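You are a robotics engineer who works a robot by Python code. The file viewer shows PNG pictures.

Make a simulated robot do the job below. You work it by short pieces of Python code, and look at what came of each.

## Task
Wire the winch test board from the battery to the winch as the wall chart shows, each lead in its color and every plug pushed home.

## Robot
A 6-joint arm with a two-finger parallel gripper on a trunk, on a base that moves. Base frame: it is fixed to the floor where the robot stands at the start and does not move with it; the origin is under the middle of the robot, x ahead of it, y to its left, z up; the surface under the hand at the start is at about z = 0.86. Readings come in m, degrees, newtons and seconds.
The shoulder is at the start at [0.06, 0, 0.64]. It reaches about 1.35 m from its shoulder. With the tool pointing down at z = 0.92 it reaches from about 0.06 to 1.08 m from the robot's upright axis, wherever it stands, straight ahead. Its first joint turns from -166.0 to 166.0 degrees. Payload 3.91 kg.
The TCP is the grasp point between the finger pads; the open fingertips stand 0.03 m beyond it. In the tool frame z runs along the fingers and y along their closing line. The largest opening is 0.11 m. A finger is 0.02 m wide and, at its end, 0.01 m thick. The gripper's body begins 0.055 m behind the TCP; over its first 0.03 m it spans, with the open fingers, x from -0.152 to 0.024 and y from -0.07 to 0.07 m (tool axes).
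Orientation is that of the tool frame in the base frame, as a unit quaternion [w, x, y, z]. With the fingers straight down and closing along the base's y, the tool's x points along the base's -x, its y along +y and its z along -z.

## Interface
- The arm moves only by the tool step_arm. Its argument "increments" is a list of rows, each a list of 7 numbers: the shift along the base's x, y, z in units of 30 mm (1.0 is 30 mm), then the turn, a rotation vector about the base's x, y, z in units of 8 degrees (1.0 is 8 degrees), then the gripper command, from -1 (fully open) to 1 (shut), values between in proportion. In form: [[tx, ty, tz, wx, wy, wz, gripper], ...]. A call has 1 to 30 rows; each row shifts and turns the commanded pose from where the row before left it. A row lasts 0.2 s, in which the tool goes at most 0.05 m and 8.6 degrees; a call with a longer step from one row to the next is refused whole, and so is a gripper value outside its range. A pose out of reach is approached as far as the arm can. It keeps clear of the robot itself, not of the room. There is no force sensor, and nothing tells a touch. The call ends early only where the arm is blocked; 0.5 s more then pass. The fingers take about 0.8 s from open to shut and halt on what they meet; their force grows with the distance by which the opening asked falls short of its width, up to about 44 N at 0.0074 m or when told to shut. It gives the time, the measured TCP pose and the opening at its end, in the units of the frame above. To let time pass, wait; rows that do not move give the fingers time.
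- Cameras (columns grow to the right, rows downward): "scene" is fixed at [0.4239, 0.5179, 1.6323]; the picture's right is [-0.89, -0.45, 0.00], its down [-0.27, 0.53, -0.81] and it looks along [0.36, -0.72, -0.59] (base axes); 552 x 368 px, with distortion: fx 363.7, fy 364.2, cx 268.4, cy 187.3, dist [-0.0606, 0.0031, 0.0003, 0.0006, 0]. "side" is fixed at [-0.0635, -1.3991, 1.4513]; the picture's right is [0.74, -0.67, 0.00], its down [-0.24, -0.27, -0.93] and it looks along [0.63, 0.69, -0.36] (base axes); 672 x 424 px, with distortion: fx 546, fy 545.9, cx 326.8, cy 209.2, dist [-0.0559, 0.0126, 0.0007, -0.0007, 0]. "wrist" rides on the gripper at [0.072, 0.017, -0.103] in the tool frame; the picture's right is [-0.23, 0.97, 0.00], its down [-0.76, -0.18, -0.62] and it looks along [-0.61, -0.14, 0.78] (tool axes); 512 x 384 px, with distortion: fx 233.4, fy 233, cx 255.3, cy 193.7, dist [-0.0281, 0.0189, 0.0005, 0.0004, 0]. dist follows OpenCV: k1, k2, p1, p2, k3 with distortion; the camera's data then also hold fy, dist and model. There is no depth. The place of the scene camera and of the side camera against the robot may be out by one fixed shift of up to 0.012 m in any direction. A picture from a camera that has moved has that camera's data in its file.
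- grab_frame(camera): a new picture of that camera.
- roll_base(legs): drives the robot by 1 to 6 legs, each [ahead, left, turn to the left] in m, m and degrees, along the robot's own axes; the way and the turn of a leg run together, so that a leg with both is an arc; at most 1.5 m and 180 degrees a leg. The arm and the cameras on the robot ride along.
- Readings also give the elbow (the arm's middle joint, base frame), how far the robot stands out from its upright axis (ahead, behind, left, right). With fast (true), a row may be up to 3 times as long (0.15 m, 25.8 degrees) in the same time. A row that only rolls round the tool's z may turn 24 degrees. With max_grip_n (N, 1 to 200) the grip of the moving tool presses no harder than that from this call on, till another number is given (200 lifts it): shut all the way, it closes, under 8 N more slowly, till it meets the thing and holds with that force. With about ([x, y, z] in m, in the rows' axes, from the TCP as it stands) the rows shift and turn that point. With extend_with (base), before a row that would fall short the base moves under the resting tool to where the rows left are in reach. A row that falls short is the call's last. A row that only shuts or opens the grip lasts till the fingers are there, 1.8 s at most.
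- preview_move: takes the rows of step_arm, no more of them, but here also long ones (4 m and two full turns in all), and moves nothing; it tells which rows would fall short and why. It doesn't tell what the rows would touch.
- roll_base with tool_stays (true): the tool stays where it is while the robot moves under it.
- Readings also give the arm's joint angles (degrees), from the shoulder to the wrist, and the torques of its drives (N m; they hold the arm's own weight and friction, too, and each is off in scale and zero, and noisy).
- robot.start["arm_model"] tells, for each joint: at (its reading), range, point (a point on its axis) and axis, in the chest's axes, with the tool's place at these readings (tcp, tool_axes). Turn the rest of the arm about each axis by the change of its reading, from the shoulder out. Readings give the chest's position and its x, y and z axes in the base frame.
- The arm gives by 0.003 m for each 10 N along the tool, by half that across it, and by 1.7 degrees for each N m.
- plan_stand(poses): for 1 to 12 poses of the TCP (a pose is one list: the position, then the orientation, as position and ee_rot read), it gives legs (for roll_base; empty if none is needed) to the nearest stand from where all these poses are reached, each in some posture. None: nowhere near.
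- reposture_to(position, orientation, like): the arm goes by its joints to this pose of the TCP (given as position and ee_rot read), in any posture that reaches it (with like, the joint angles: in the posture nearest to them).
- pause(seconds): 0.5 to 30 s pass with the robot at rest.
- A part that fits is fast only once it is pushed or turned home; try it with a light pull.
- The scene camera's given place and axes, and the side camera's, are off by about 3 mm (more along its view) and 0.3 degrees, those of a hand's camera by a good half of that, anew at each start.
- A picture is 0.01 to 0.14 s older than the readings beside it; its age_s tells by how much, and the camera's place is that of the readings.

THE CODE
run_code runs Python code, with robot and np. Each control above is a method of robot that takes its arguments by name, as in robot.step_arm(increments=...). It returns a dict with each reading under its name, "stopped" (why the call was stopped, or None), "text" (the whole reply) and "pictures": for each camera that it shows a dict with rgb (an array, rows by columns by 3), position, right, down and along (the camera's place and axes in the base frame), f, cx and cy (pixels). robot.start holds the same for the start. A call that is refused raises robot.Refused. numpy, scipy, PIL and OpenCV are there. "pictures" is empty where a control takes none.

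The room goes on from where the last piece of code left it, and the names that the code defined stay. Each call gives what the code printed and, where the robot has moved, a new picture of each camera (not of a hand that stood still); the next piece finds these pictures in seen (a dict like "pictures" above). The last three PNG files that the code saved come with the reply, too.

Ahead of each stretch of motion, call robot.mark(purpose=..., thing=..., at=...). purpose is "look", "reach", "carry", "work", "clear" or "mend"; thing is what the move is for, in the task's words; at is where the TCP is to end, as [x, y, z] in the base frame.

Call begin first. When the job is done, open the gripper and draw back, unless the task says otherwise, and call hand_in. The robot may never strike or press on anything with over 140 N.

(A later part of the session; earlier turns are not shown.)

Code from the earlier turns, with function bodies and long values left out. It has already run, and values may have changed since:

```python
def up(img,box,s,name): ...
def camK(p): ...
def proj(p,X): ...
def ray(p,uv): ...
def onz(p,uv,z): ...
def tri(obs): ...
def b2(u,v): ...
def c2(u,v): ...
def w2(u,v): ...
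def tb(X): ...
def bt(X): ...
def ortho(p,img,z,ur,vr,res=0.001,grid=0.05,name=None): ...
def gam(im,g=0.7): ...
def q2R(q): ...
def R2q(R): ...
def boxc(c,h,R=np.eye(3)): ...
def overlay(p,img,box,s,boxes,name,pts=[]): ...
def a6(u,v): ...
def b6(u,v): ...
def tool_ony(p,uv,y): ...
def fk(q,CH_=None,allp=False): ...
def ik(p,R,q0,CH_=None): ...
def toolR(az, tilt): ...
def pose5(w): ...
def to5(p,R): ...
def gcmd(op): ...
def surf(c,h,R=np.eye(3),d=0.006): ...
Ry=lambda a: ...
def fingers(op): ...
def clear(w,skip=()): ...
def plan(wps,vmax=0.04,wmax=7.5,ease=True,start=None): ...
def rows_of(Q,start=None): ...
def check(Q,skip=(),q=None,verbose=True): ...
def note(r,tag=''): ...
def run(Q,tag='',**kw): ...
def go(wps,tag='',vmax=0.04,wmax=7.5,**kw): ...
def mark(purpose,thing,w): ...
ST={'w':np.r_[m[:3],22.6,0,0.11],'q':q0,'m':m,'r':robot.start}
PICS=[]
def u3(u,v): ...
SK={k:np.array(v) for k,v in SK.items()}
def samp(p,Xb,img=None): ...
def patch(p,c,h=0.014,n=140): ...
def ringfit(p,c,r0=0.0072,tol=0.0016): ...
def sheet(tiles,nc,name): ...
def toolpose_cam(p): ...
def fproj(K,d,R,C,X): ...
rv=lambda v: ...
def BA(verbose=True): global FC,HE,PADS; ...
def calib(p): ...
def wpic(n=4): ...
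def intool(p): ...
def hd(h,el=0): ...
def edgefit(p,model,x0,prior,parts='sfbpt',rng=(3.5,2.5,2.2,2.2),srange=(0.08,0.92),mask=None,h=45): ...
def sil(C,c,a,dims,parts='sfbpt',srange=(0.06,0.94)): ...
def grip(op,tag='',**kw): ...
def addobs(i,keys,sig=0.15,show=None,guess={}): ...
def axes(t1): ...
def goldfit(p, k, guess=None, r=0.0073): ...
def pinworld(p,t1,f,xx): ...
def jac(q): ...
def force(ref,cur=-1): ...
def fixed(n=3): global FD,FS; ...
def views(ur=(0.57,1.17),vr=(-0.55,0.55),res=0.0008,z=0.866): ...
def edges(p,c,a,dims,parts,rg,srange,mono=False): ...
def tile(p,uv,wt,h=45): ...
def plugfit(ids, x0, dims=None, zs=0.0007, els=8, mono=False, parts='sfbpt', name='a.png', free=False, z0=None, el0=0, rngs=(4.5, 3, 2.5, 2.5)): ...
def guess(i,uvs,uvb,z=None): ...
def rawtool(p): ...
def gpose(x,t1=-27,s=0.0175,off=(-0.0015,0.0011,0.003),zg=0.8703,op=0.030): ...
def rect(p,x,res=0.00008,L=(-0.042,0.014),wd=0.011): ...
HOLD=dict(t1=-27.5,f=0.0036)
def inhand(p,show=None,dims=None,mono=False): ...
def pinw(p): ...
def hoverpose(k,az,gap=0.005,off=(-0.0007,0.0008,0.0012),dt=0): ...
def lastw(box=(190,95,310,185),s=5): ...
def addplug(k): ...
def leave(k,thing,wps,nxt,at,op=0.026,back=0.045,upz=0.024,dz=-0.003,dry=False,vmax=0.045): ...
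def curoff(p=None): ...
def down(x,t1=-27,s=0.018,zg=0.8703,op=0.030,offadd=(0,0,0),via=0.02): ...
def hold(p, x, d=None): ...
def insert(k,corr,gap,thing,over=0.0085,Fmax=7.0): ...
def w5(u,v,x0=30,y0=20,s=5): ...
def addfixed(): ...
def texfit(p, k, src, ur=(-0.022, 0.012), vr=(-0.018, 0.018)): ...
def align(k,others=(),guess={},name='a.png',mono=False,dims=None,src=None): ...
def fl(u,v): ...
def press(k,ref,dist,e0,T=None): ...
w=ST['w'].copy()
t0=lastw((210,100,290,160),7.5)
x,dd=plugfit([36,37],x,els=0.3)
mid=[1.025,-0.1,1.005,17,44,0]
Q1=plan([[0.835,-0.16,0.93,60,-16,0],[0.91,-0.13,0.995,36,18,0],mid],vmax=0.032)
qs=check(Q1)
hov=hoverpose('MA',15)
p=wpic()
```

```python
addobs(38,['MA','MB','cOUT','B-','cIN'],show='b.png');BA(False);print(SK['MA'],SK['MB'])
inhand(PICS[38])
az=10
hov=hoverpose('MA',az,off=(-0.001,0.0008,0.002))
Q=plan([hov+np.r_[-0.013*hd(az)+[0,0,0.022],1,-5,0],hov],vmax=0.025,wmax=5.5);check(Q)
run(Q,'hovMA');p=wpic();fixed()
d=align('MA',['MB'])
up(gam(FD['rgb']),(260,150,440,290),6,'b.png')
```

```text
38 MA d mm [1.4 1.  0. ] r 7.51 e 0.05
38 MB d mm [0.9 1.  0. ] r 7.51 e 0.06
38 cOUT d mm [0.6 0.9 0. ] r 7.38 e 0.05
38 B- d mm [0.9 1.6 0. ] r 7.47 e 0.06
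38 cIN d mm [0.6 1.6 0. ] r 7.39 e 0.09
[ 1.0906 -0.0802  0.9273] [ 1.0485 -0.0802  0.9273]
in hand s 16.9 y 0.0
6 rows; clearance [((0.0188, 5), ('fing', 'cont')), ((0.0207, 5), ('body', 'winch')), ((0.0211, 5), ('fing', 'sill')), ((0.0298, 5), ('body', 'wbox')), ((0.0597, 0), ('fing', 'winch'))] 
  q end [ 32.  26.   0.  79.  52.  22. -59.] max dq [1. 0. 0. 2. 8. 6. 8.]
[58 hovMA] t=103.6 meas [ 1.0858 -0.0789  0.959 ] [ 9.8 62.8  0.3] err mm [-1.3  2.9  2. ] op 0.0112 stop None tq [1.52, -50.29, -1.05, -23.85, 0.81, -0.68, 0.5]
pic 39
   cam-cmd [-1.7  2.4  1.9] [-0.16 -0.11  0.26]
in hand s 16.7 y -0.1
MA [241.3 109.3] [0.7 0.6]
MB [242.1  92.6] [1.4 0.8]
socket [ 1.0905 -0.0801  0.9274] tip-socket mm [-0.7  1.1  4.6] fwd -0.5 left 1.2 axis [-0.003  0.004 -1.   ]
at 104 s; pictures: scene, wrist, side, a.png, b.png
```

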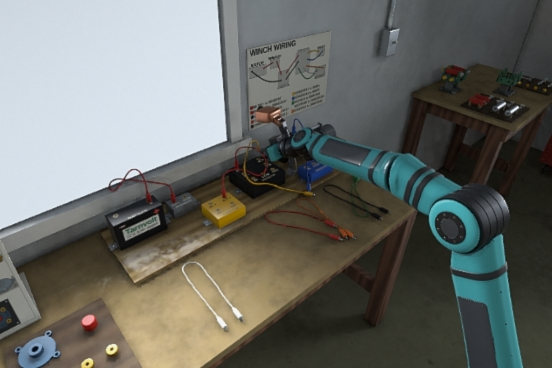

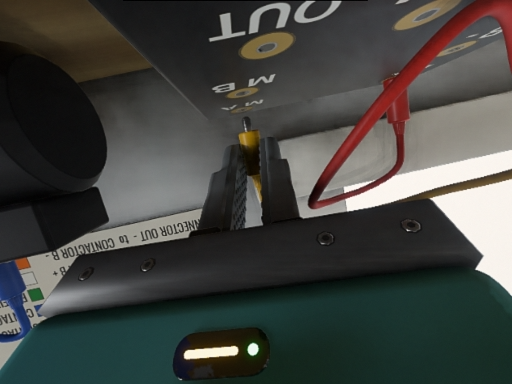

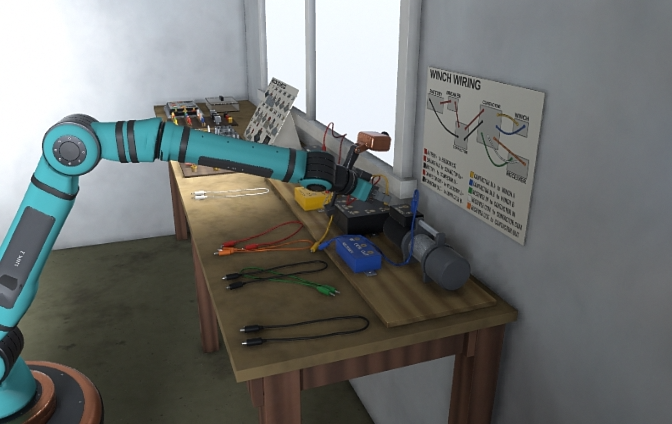

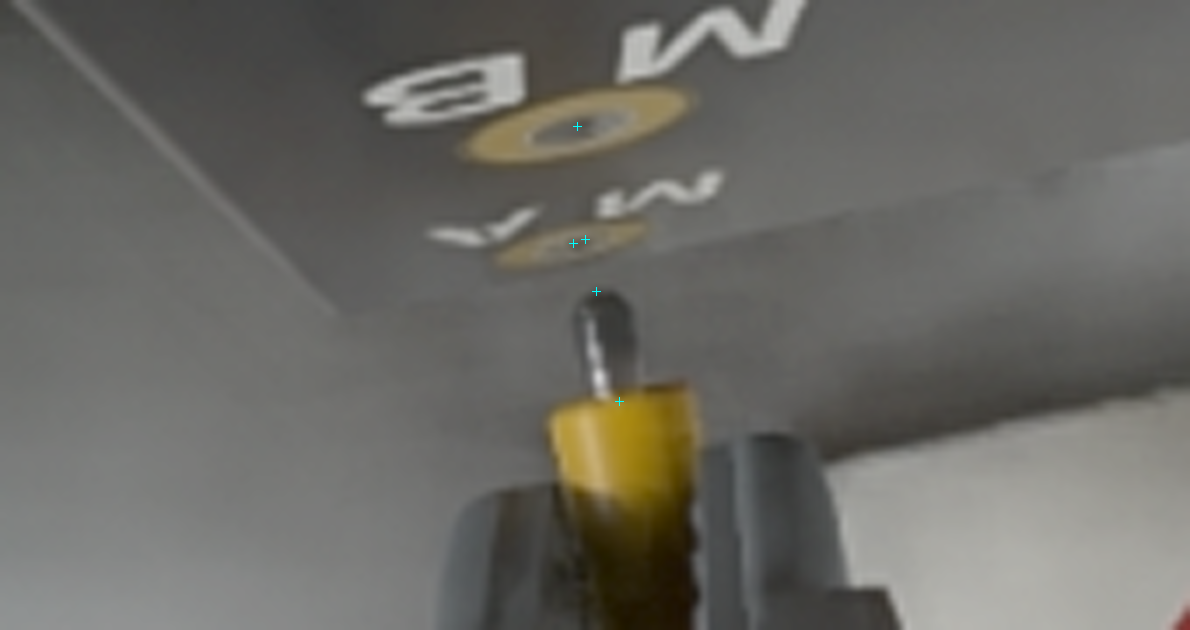

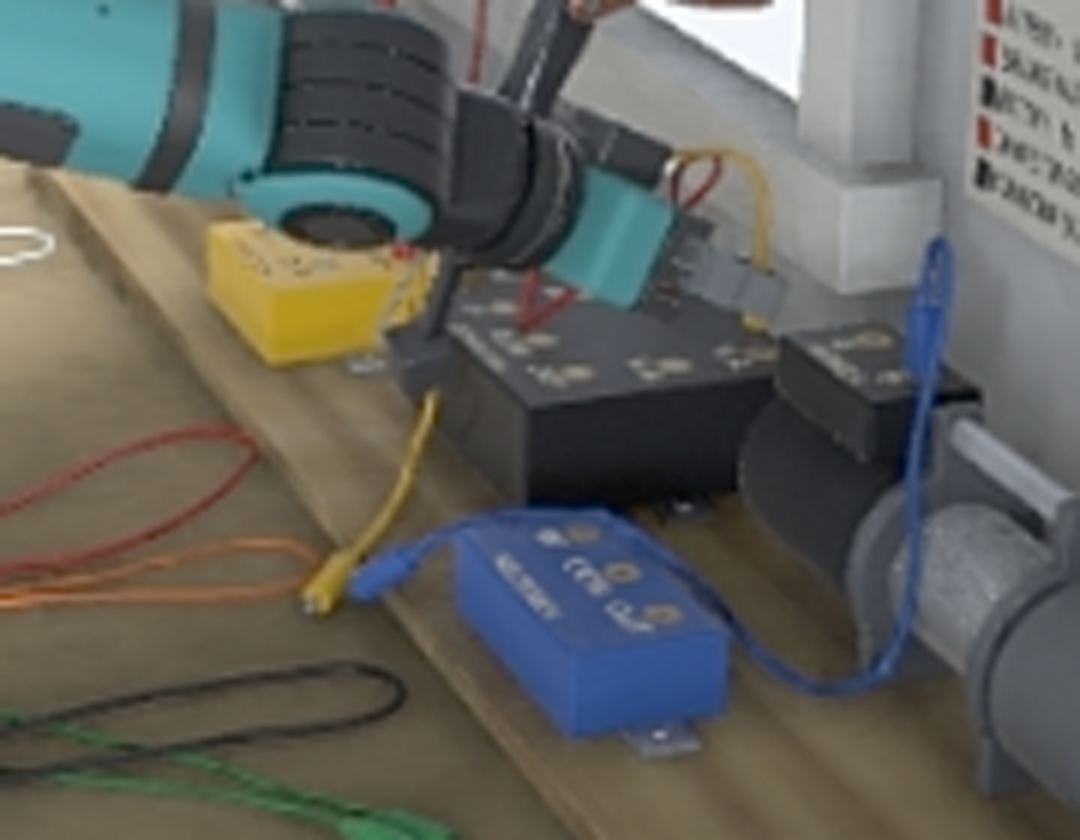

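```python
insert('MA',(0.0002,-0.0008),d[2],'yellow plug into contactor M A')
fixed();ortho(FD,gam(FD['rgb'],.75),0.866,(0.75,1.05),(-0.25,0.1),0.0005,name='b.png');ortho(FS,gam(FS['rgb'],.75),0.866,(0.75,1.05),(-0.25,0.1),0.0005,name='c.png')
```

```text
[59 enter MA] t=104.5 meas [ 1.0866 -0.0807  0.9502] [ 9.7 63.1  0.1] err mm [-0.7  2.   2.8] op 0.0112 stop None tq [0.85, -46.71, -0.49, -20.52, 0.39, -0.04, 0.56]
   F [ 1.7 -0.8  4. ] dz 0.9
[60 press MA] t=105.3 meas [ 1.0865 -0.0805  0.9436] [10.  63.8  0.1] err mm [-0.8  2.1  9.6] op 0.0112 stop None tq [3.49, -32.79, -1.29, -11.08, -0.96, 0.71, 0.79]
   F [ 1.8  1.8 17.4]
   shoulder gap by pose -0.5 mm
[61 pull MA] t=106.0 meas [ 1.0875 -0.0807  0.9442] [10.1 62.4  0.4] err mm [ 0.2  2.  -1.1] op 0.0112 stop None tq [4.06, -53.78, -1.15, -27.29, 0.93, -1.52, 0.34]
   F [-1.3  2.5 -4. ] rose 0.6 mm
at 106 s; pictures: scene, wrist, side, a.png, b.png, c.png
```

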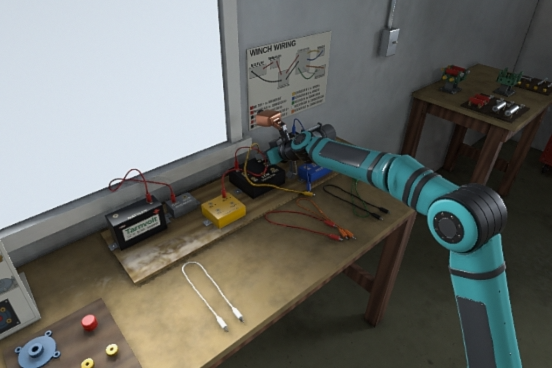

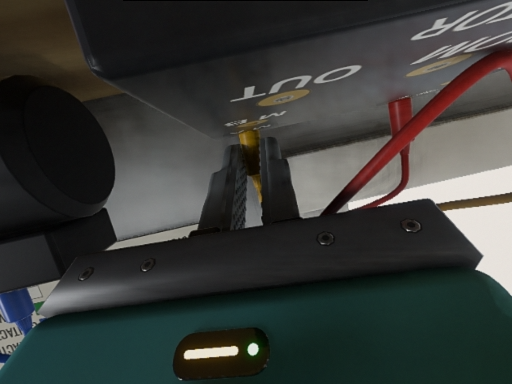

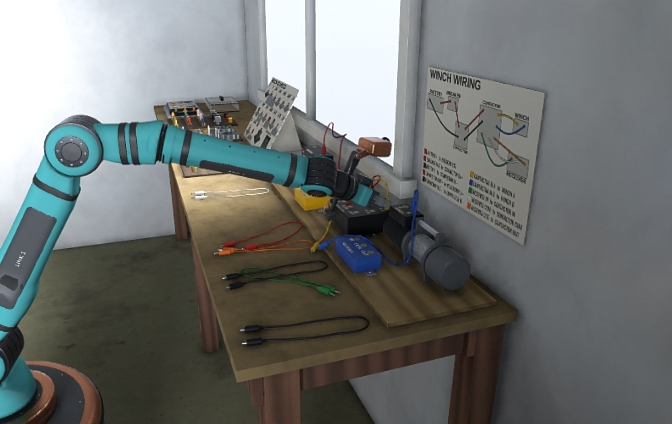

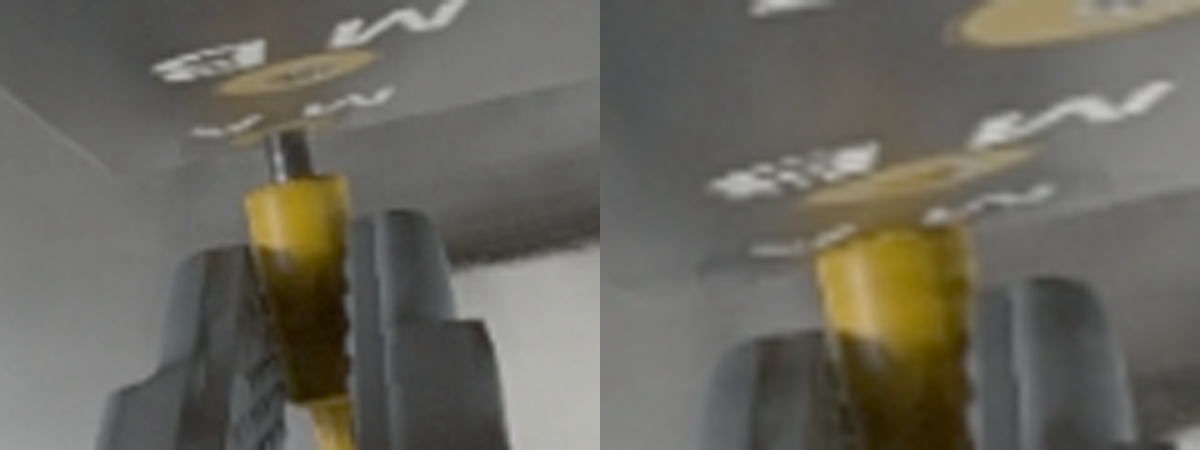

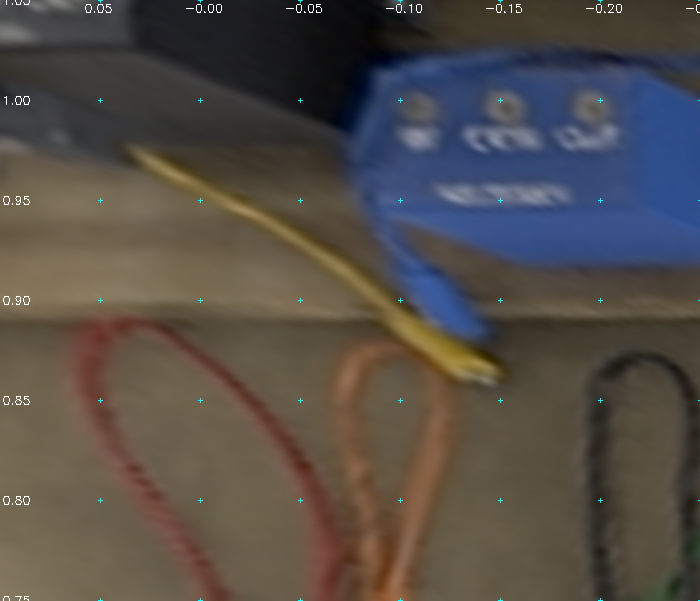

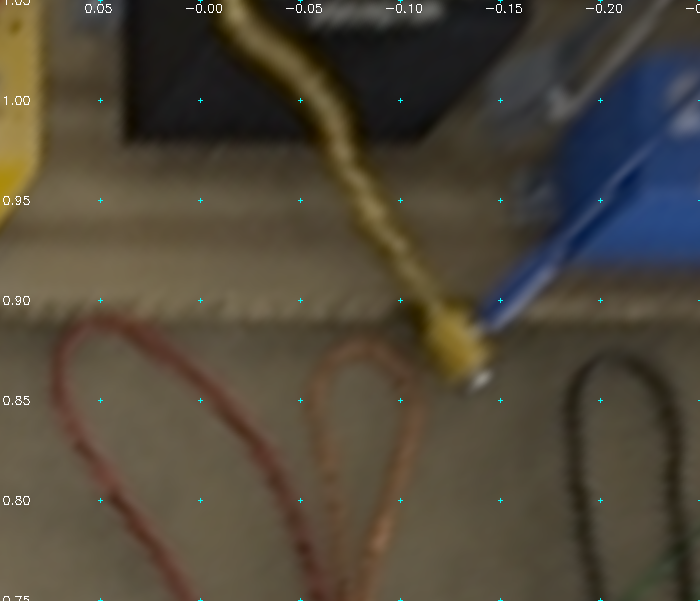

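```python
view=[0.84,-0.18,0.965,-35,2,0.028]
leave('MA','yellow plug in contactor M A',[[0.95,-0.13,1.02,-5,36,0.028],view],'blue lead, second plug',[0.895,-0.147,0.885,-40,-5,0.03],dz=-0.0035,upz=0.03)
p=wpic();fixed();iS,iD=addfixed();up(gam(p['rgb']),(220,0,440,200),6,'a.png')
```

```text
13 rows; clearance [((0.0068, 0), ('fing', 'pMA')), ((0.0149, 0), ('fing', 'cont')), ((0.0307, 0), ('body', 'winch')), ((0.0359, 0), ('fing', 'sill')), ((0.0427, 1), ('fing', 'winch'))] 
  q end [37. 21.  0. 72. -1. 85. 21.] max dq [ 1.  3.  0.  2. 16.  7. 17.]
[62 open] t=106.8 meas [ 1.0859 -0.084   0.9435] [10.  62.7  0. ] err mm [-1.3 -1.3  1.8] op 0.0263 stop None tq [0.38, -51.08, -1.24, -24.04, 0.75, -0.78, 0.48]
[63 view] t=109.9 meas [ 0.8398 -0.1791  0.9653] [-35.2   1.9  -0.3] err mm [-0.2  0.9  0.3] op 0.0282 stop None tq [0.04, -44.74, -0.58, -23.43, 0.22, -0.31, 0.4]
pic 40
   cam-cmd [-0.7  1.5  1.1] [-0.13 -0.17 -0.28]
at 110 s; pictures: scene, wrist, side, a.png
```

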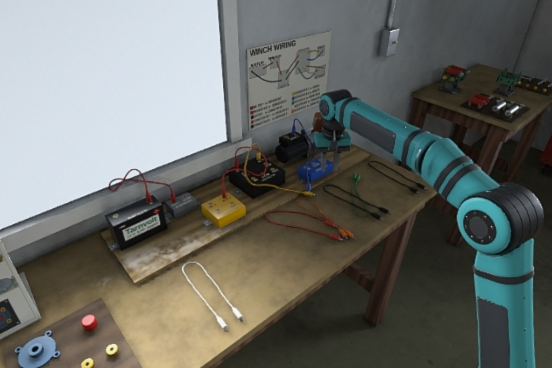

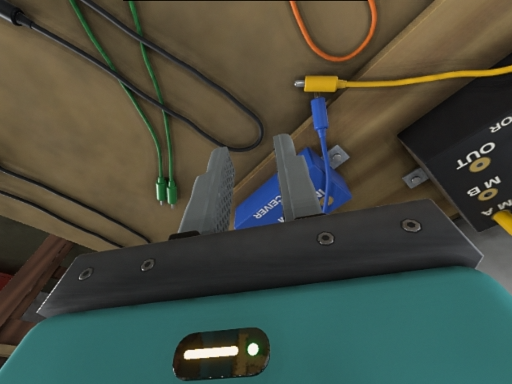

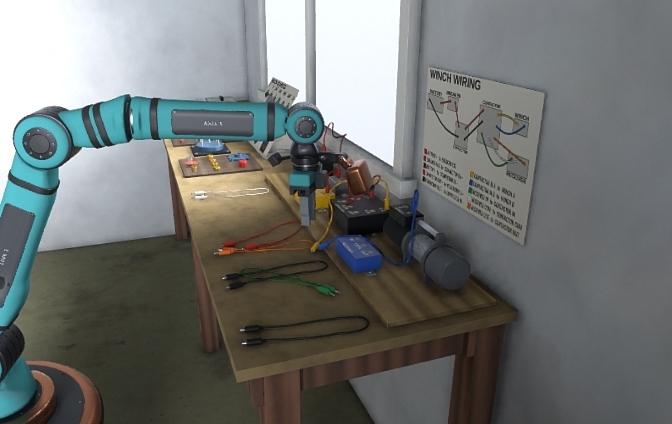

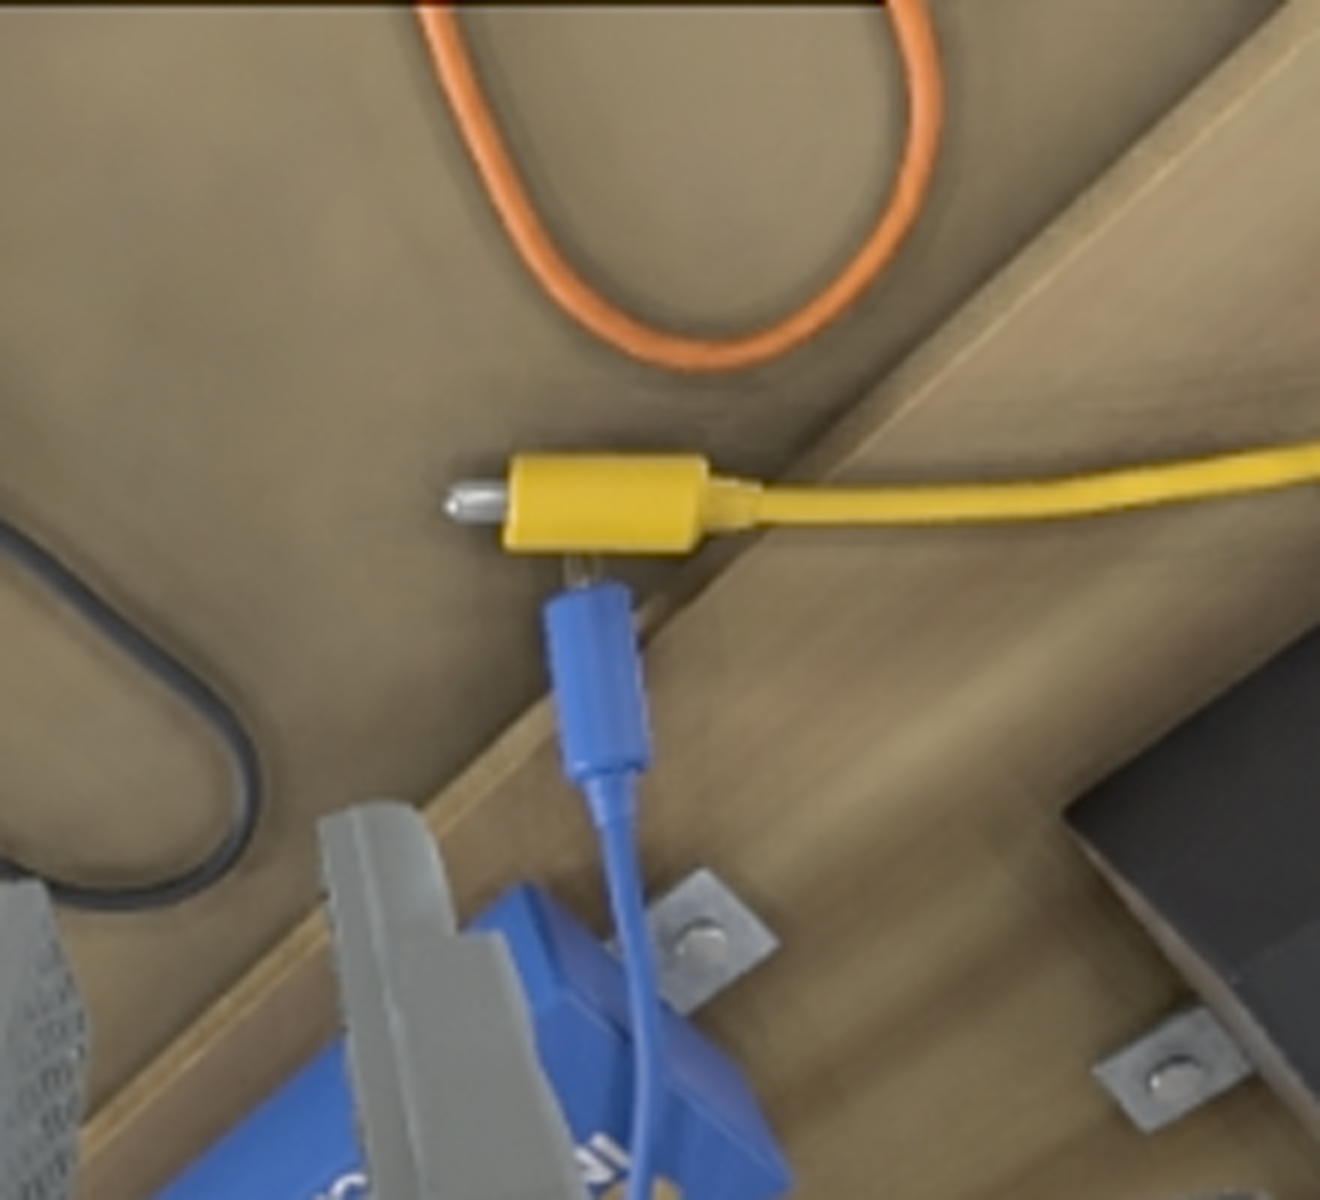

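```python
g=guess(40,w5(590,598,220,0,6),w5(610,770,220,0,6),0.875);print(g)
g[4]=-25;g[3]=140
xb,_=plugfit([40],g,zs=0.0005,els=0.1,el0=-25,z0=0.873,name=None,parts='sfb')
xb,dd=plugfit([40,iS,iD],xb,zs=0.004,els=10,el0=-25,z0=0.873,rngs=(2.5,2.2,2.2),parts='sfb',name='a.png')
g=guess(40,w5(510,503,220,0,6),w5(703,503,220,0,6),0.868);print(g)
g[4]=-12
xy,_=plugfit([40],g,zs=0.0005,els=0.1,el0=-12,z0=0.867,name=None)
xy,dd=plugfit([40,iS,iD],xy,zs=0.002,els=10,el0=-12,z0=0.867,rngs=(2.5,2.2,2.2),name='b.png')
```

```text
[  0.8795  -0.1347   0.875  147.9162   0.    ]
plug [ 0.8793 -0.1349  0.8729] head 144.7 el -25.0 sd [0.6 0.5 0.5 0.4 0.1] dims [ 6.52 27.62  2.8   9.8 ] d [-0.  -0.  -0.1] res 0.08
plug [ 0.8828 -0.1364  0.8697] head 142.3 el -37.1 sd [0.6 0.7 0.8 0.5 1.1] dims [ 6.56 27.05  2.8   9.8 ] d [-1.2  0.7 -0.4  0.2 -0.3  2.6  0.3 -0.2 -0.3] res 0.12
[   0.8623   -0.1343    0.868  -138.12      0.    ]
plug [ 0.8623 -0.1346  0.8669] head -135.4 el -12.0 sd [0.6 0.5 0.5 0.4 0.1] dims [ 6.29 27.93  2.84  9.57] d [-0.  -0.  -0.1] res 0.16
plug [ 0.8649 -0.1351  0.8674] head -135.6 el -10.9 sd [0.5 0.6 1.  0.4 1.1] dims [ 6.29 27.8   2.91  9.5 ] d [-2.8  0.5  0.1  0.5 -0.1  0.8  0.1 -0.2 -1.4] res 0.13
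at 110 s; pictures: a.png, b.png
```

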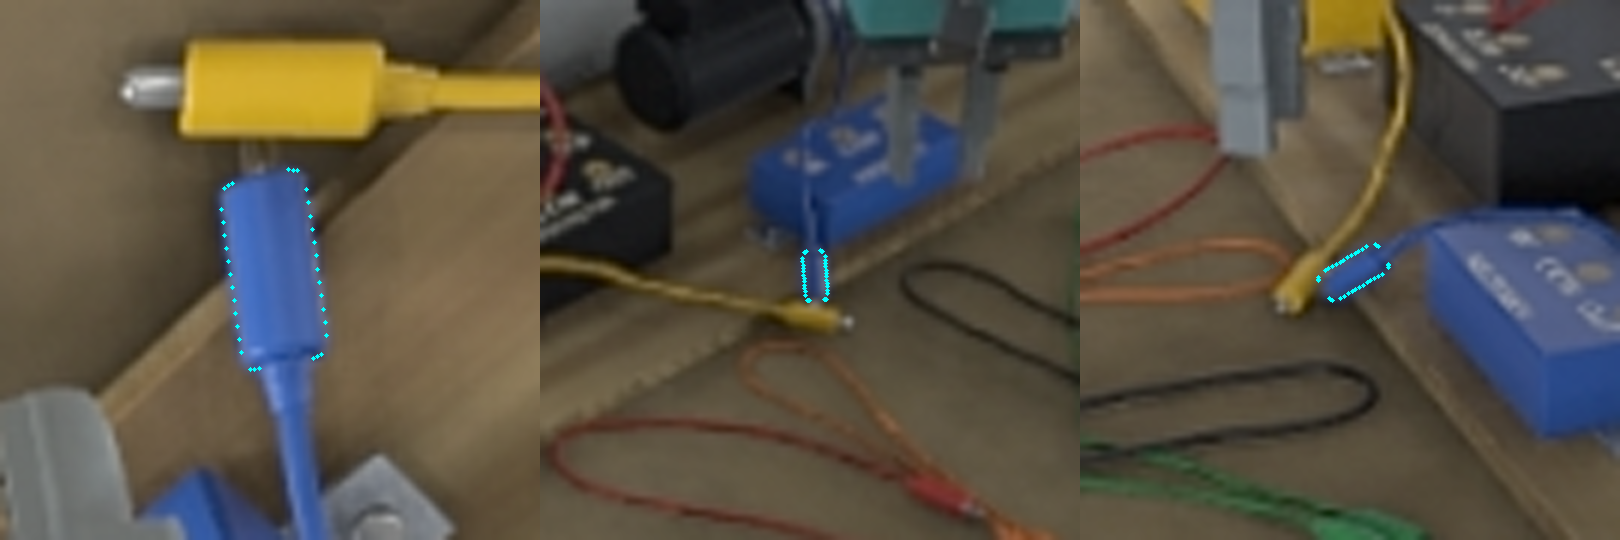

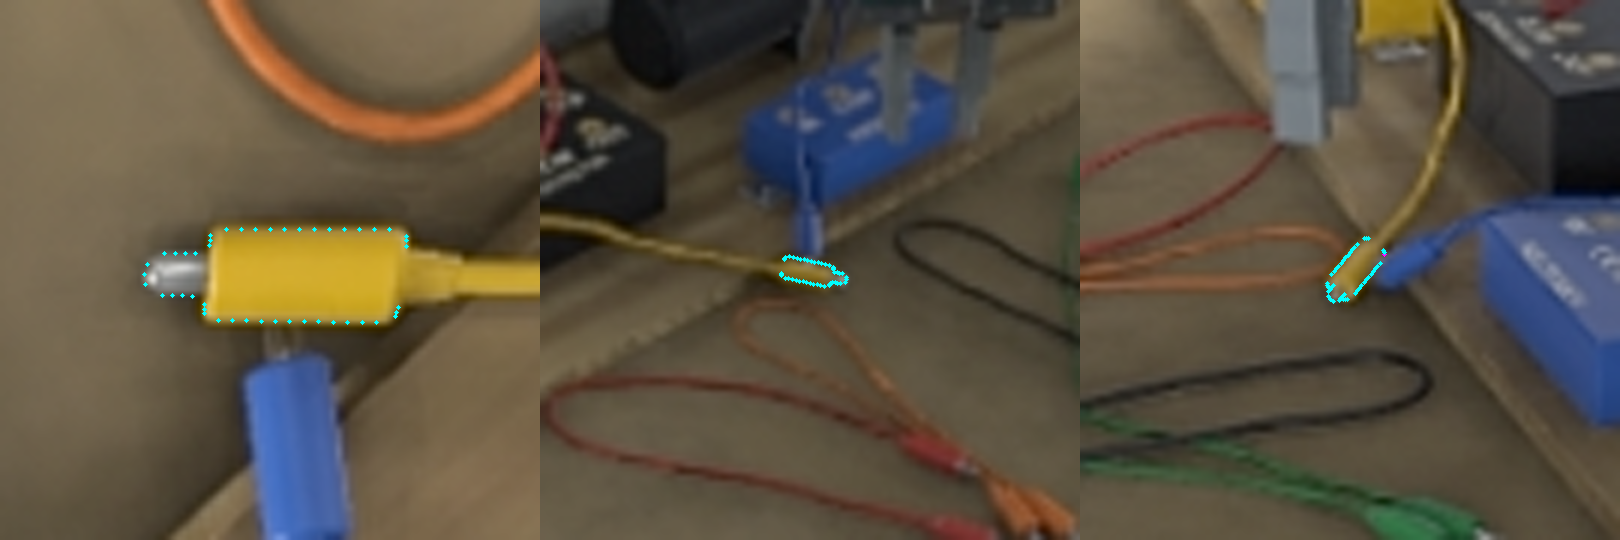

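```python
def gtilt(x,t,s=0.018,f=0.002,op=0.027,off=None):
    a=hd(x[3],x[4]);up_=hd(x[3],x[4]+90);G=x[:3]-a*s+up_*f;az=ST['w'][3]+(x[3]+180-ST['w'][3]+180)%360-180
    return np.r_[G-(curoff() if off is None else off),az,t,op]
xb,_=plugfit([40],[0.881,-0.136,0.8705,142.6,-35],zs=0.0003,els=0.1,el0=-35,z0=0.8705,name=None,parts='sfb')
w=gtilt(xb,0,f=0.0015,off=np.array([-0.0007,0.002,0.0017]));print(w)
Q=plan([w+[-0.004,-0.003,0.028,0,0,0],w],vmax=0.025,wmax=7);check(Q)
run(Q,'at');p=wpic()
x,dd=plugfit([40,len(PICS)-1],xb,zs=0.002,els=5,el0=-35,z0=0.8705,parts='sfb');hold(p,x,dd[1])
```

```text
plug [ 0.881  -0.1355  0.8704] head 142.7 el -35.0 sd [0.6 0.5 0.3 0.4 0.1] dims [ 6.54 27.14  2.8   9.8 ] d [ 0.   0.  -0.1] res 0.06
[  0.8928  -0.1459   0.8803 -37.2729   0.       0.027 ]
6 rows; clearance [((0.0033, 5), ('fing', 'board')), ((0.0153, 5), ('fing', 'table')), ((0.0154, 5), ('brk', 'winch')), ((0.022, 5), ('fing', 'recv')), ((0.0364, 3), ('brk', 'wbox'))] 
  q end [34. 27.  0. 72. -0. 81. 26.] max dq [1. 2. 0. 1. 0. 2. 2.]
[64 at] t=111.5 meas [ 0.8925 -0.144   0.8831] [-37.4   0.    0. ] err mm [-0.3  1.9  2.8] op 0.0269 stop None tq [1.17, -50.18, -0.95, -22.83, 0.46, -0.32, 0.35]
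pic 43
   cam-cmd [-1.   1.3  3.4] [-0.07  0.01 -0.04]
plug [ 0.8825 -0.1364  0.8675] head 141.8 el -37.7 sd [0.7 0.8 1.9 0.3 1.2] dims [ 6.59 27.23  2.8   9.8 ] d [-0.1  0.6 -0.1  0.1 -0.6 -0. ] res 0.06
hold t1 -37.7 f 5.6 s 19.3 y 0.5 yaw 0.7
at 111 s; pictures: scene, wrist, side, a.png
```

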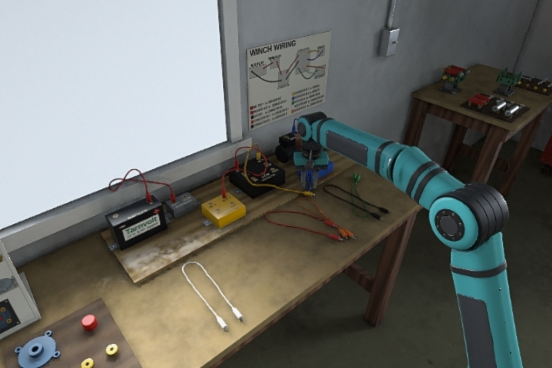

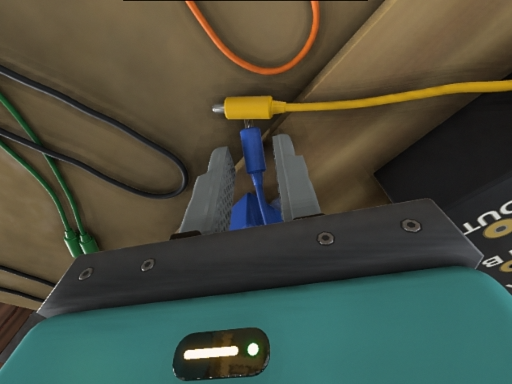

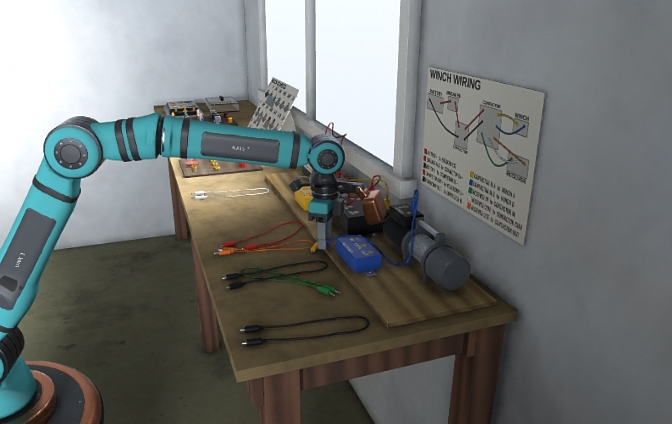

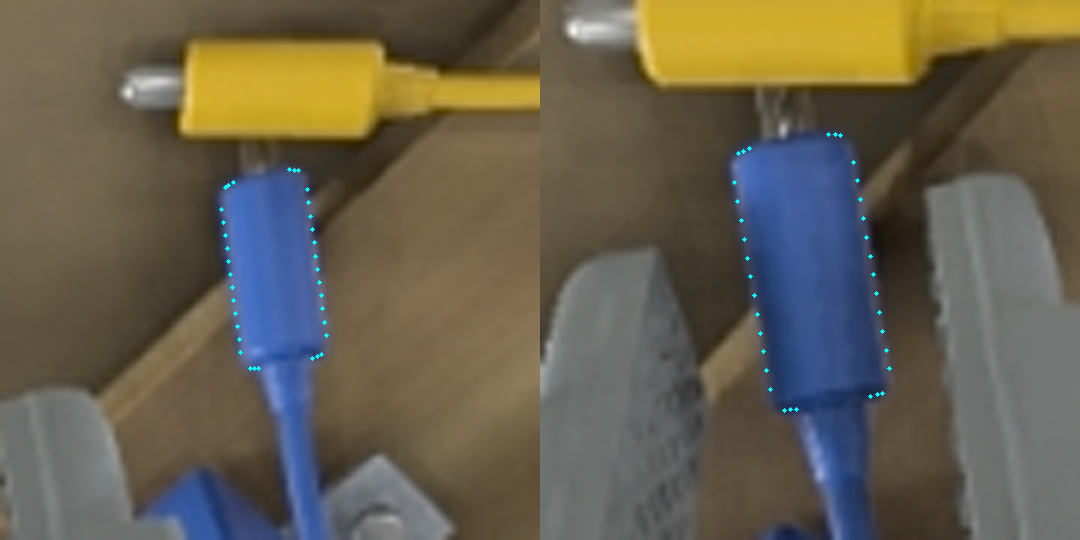

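```python
src=open('lib2.py').read().replace("rngs=(4.5,3,2.5,2.5)):","rngs=(4.5,3,2.5,2.5),ds=0.5):").replace("np.full(3*n,0.5)]","np.full(3*n,ds)]");open('lib2.py','w').write(src);exec(src)
xy,ddy=plugfit([40,43],[0.8623,-0.1346,0.8662,-135.5,-11],zs=0.0001,els=5,el0=-11,z0=0.8661,name='b.png')
for j,i in enumerate((40,43)): PICS[i]['position']=PICS[i]['position']-bt(ddy[j]*[1,1,0])
x,dd=plugfit([40,43],x,zs=0.002,els=5,el0=-36,z0=0.868,parts='sfb',ds=0.12);hold(PICS[43],x,dd[1])
w=ST['w'].copy();w[2]-=0.003;run(np.array([w]),'lower');grip(0,'close');p=wpic()
```

```text
plug [ 0.8627 -0.1349  0.8661] head -136.4 el -9.0 sd [0.4 0.5 0.1 0.5 1.3] dims [ 6.21 27.92  2.76  9.77] d [-0.2  0.3  0.1  0.2 -0.3 -0.2] res 0.18
plug [ 0.882  -0.1361  0.869 ] head 141.8 el -37.9 sd [0.3 0.2 0.6 0.3 1.2] dims [ 6.53 26.97  2.8   9.8 ] d [ 0.   0.1  0.  -0.  -0.1 -0. ] res 0.06
hold t1 -37.9 f 3.9 s 18.8 y 0.7 yaw 0.7
[65 lower] t=112.0 meas [ 0.8917 -0.1441  0.8799] [-37.4   0.    0. ] err mm [-1.1  1.8  2.6] op 0.0269 stop None tq [0.51, -50.45, -1.46, -23.36, 0.3, -0.2, 0.45]
[66 close] t=112.5 meas [ 0.8914 -0.1444  0.8805] [-37.4  -0.2   0. ] err mm [-1.4  1.6  3.2] op 0.0117 stop None tq [1.26, -49.67, -2.14, -23.49, 0.34, -0.17, 0.55]
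pic 44
   cam-cmd [-1.3  2.   3.9] [-0.03 -0.07 -0.01]
at 113 s; pictures: scene, wrist, side, b.png, a.png
```

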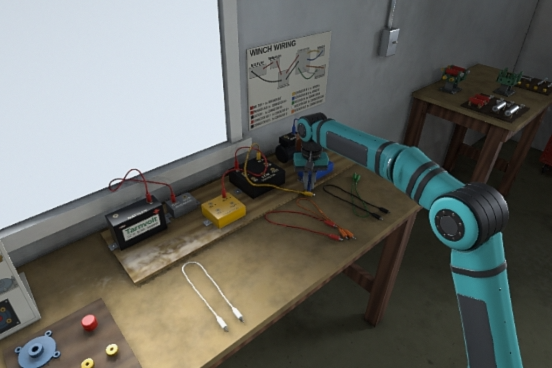

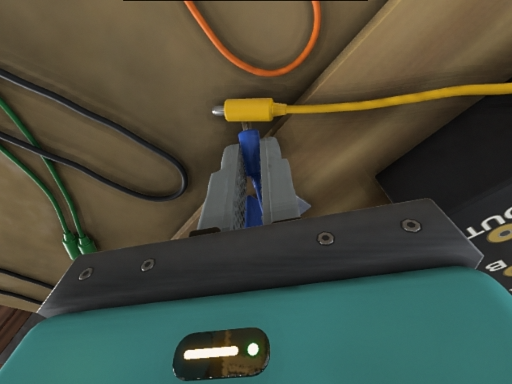

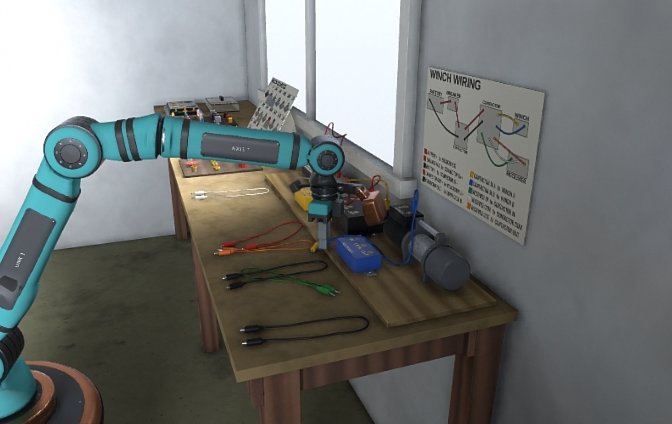

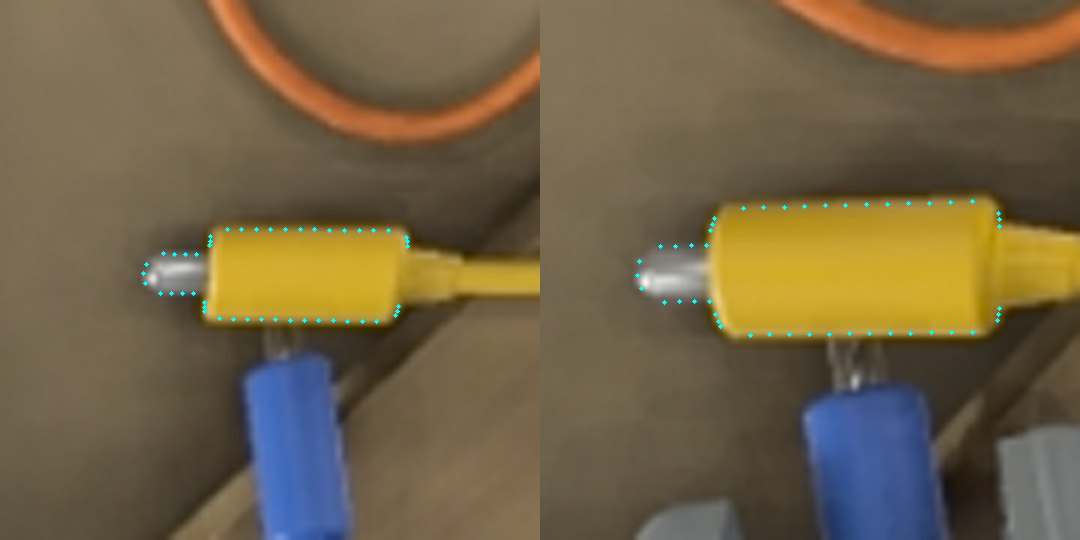

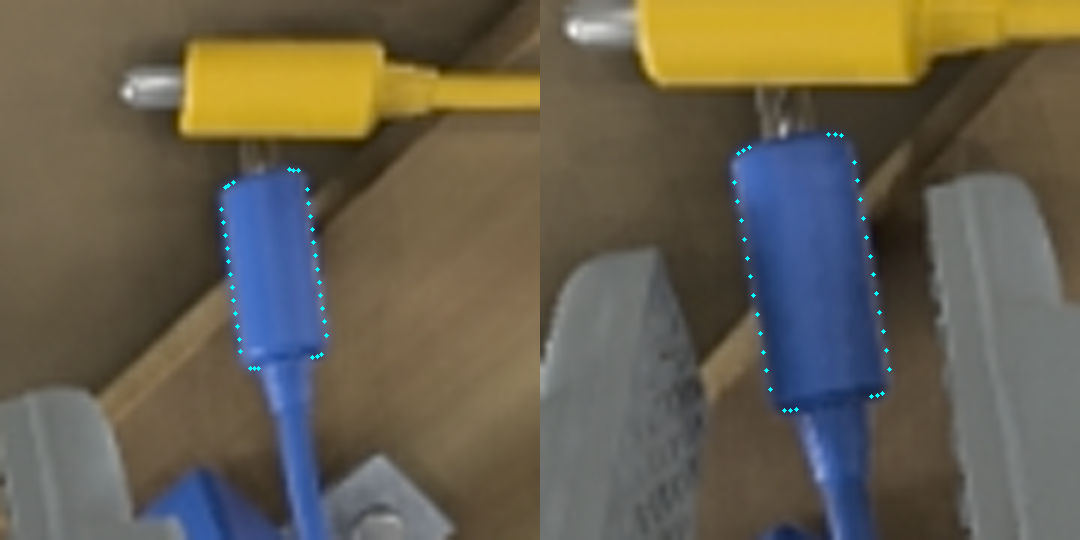

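```python
HOLD.update(t1=-37.7,f=0.002,s=0.017)
w=ST['w'].copy()
mid=[0.995,-0.078,0.995,-10,38,0]
Q1=plan([w+np.r_[0.012*hd(-37)+[0,0,0.016],0,0,0],[0.915,-0.145,0.96,-30,12,0],mid],vmax=0.028);qs=check(Q1)
hov=hoverpose('MB',-8);check(plan([hov,hov-[0,0,0.015,0,0,0]],start=mid),q=qs[-1])
mark('carry','blue lead plug to contactor M B',hov-[0,0,0.015,0,0,0])
run(Q1,'midMB');p=wpic();fixed()
sheet([inhand(PICS[44]),inhand(p)],2,'c.png')
up(gam(p['rgb']),(80,0,460,230),4,'a.png');up(gam(FD['rgb']),(260,150,440,290),6,'b.png')
```

```text
10 rows; clearance [((0.0074, 1), ('fing', 'recv')), ((0.0086, 0), ('fing', 'board')), ((0.0129, 0), ('brk', 'winch')), ((0.0189, 1), ('brk', 'wbox')), ((0.0565, 7), ('fing', 'cont'))] 
  q end [28. 21.  0. 74. -4. 47.  6.] max dq [1. 2. 0. 3. 2. 6. 3.]
4 rows; clearance [((0.0051, 3), ('fing', 'cont')), ((0.0254, 2), ('fing', 'pMA')), ((0.046, 3), ('body', 'cont')), ((0.0595, 3), ('fing', 'winch')), ((0.0605, 2), ('fing', 'sill'))] 
  q end [28. 23.  0. 81. -5. 24.  6.] max dq [0. 1. 0. 3. 0. 9. 0.]
[67 midMB] t=115.0 meas [ 0.9948 -0.0758  0.997 ] [-10.5  37.8  -0.2] err mm [-0.2  2.2  2. ] op 0.0116 stop None tq [1.54, -46.68, -1.13, -24.05, 0.38, -1.23, 0.44]
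pic 45
   cam-cmd [-1.2  2.5  2.4] [-0.51 -0.19 -0.21]
in hand s 17.2 y -0.5
in hand s 17.3 y -0.3
at 115 s; pictures: scene, wrist, side, c.png, a.png, b.png
```

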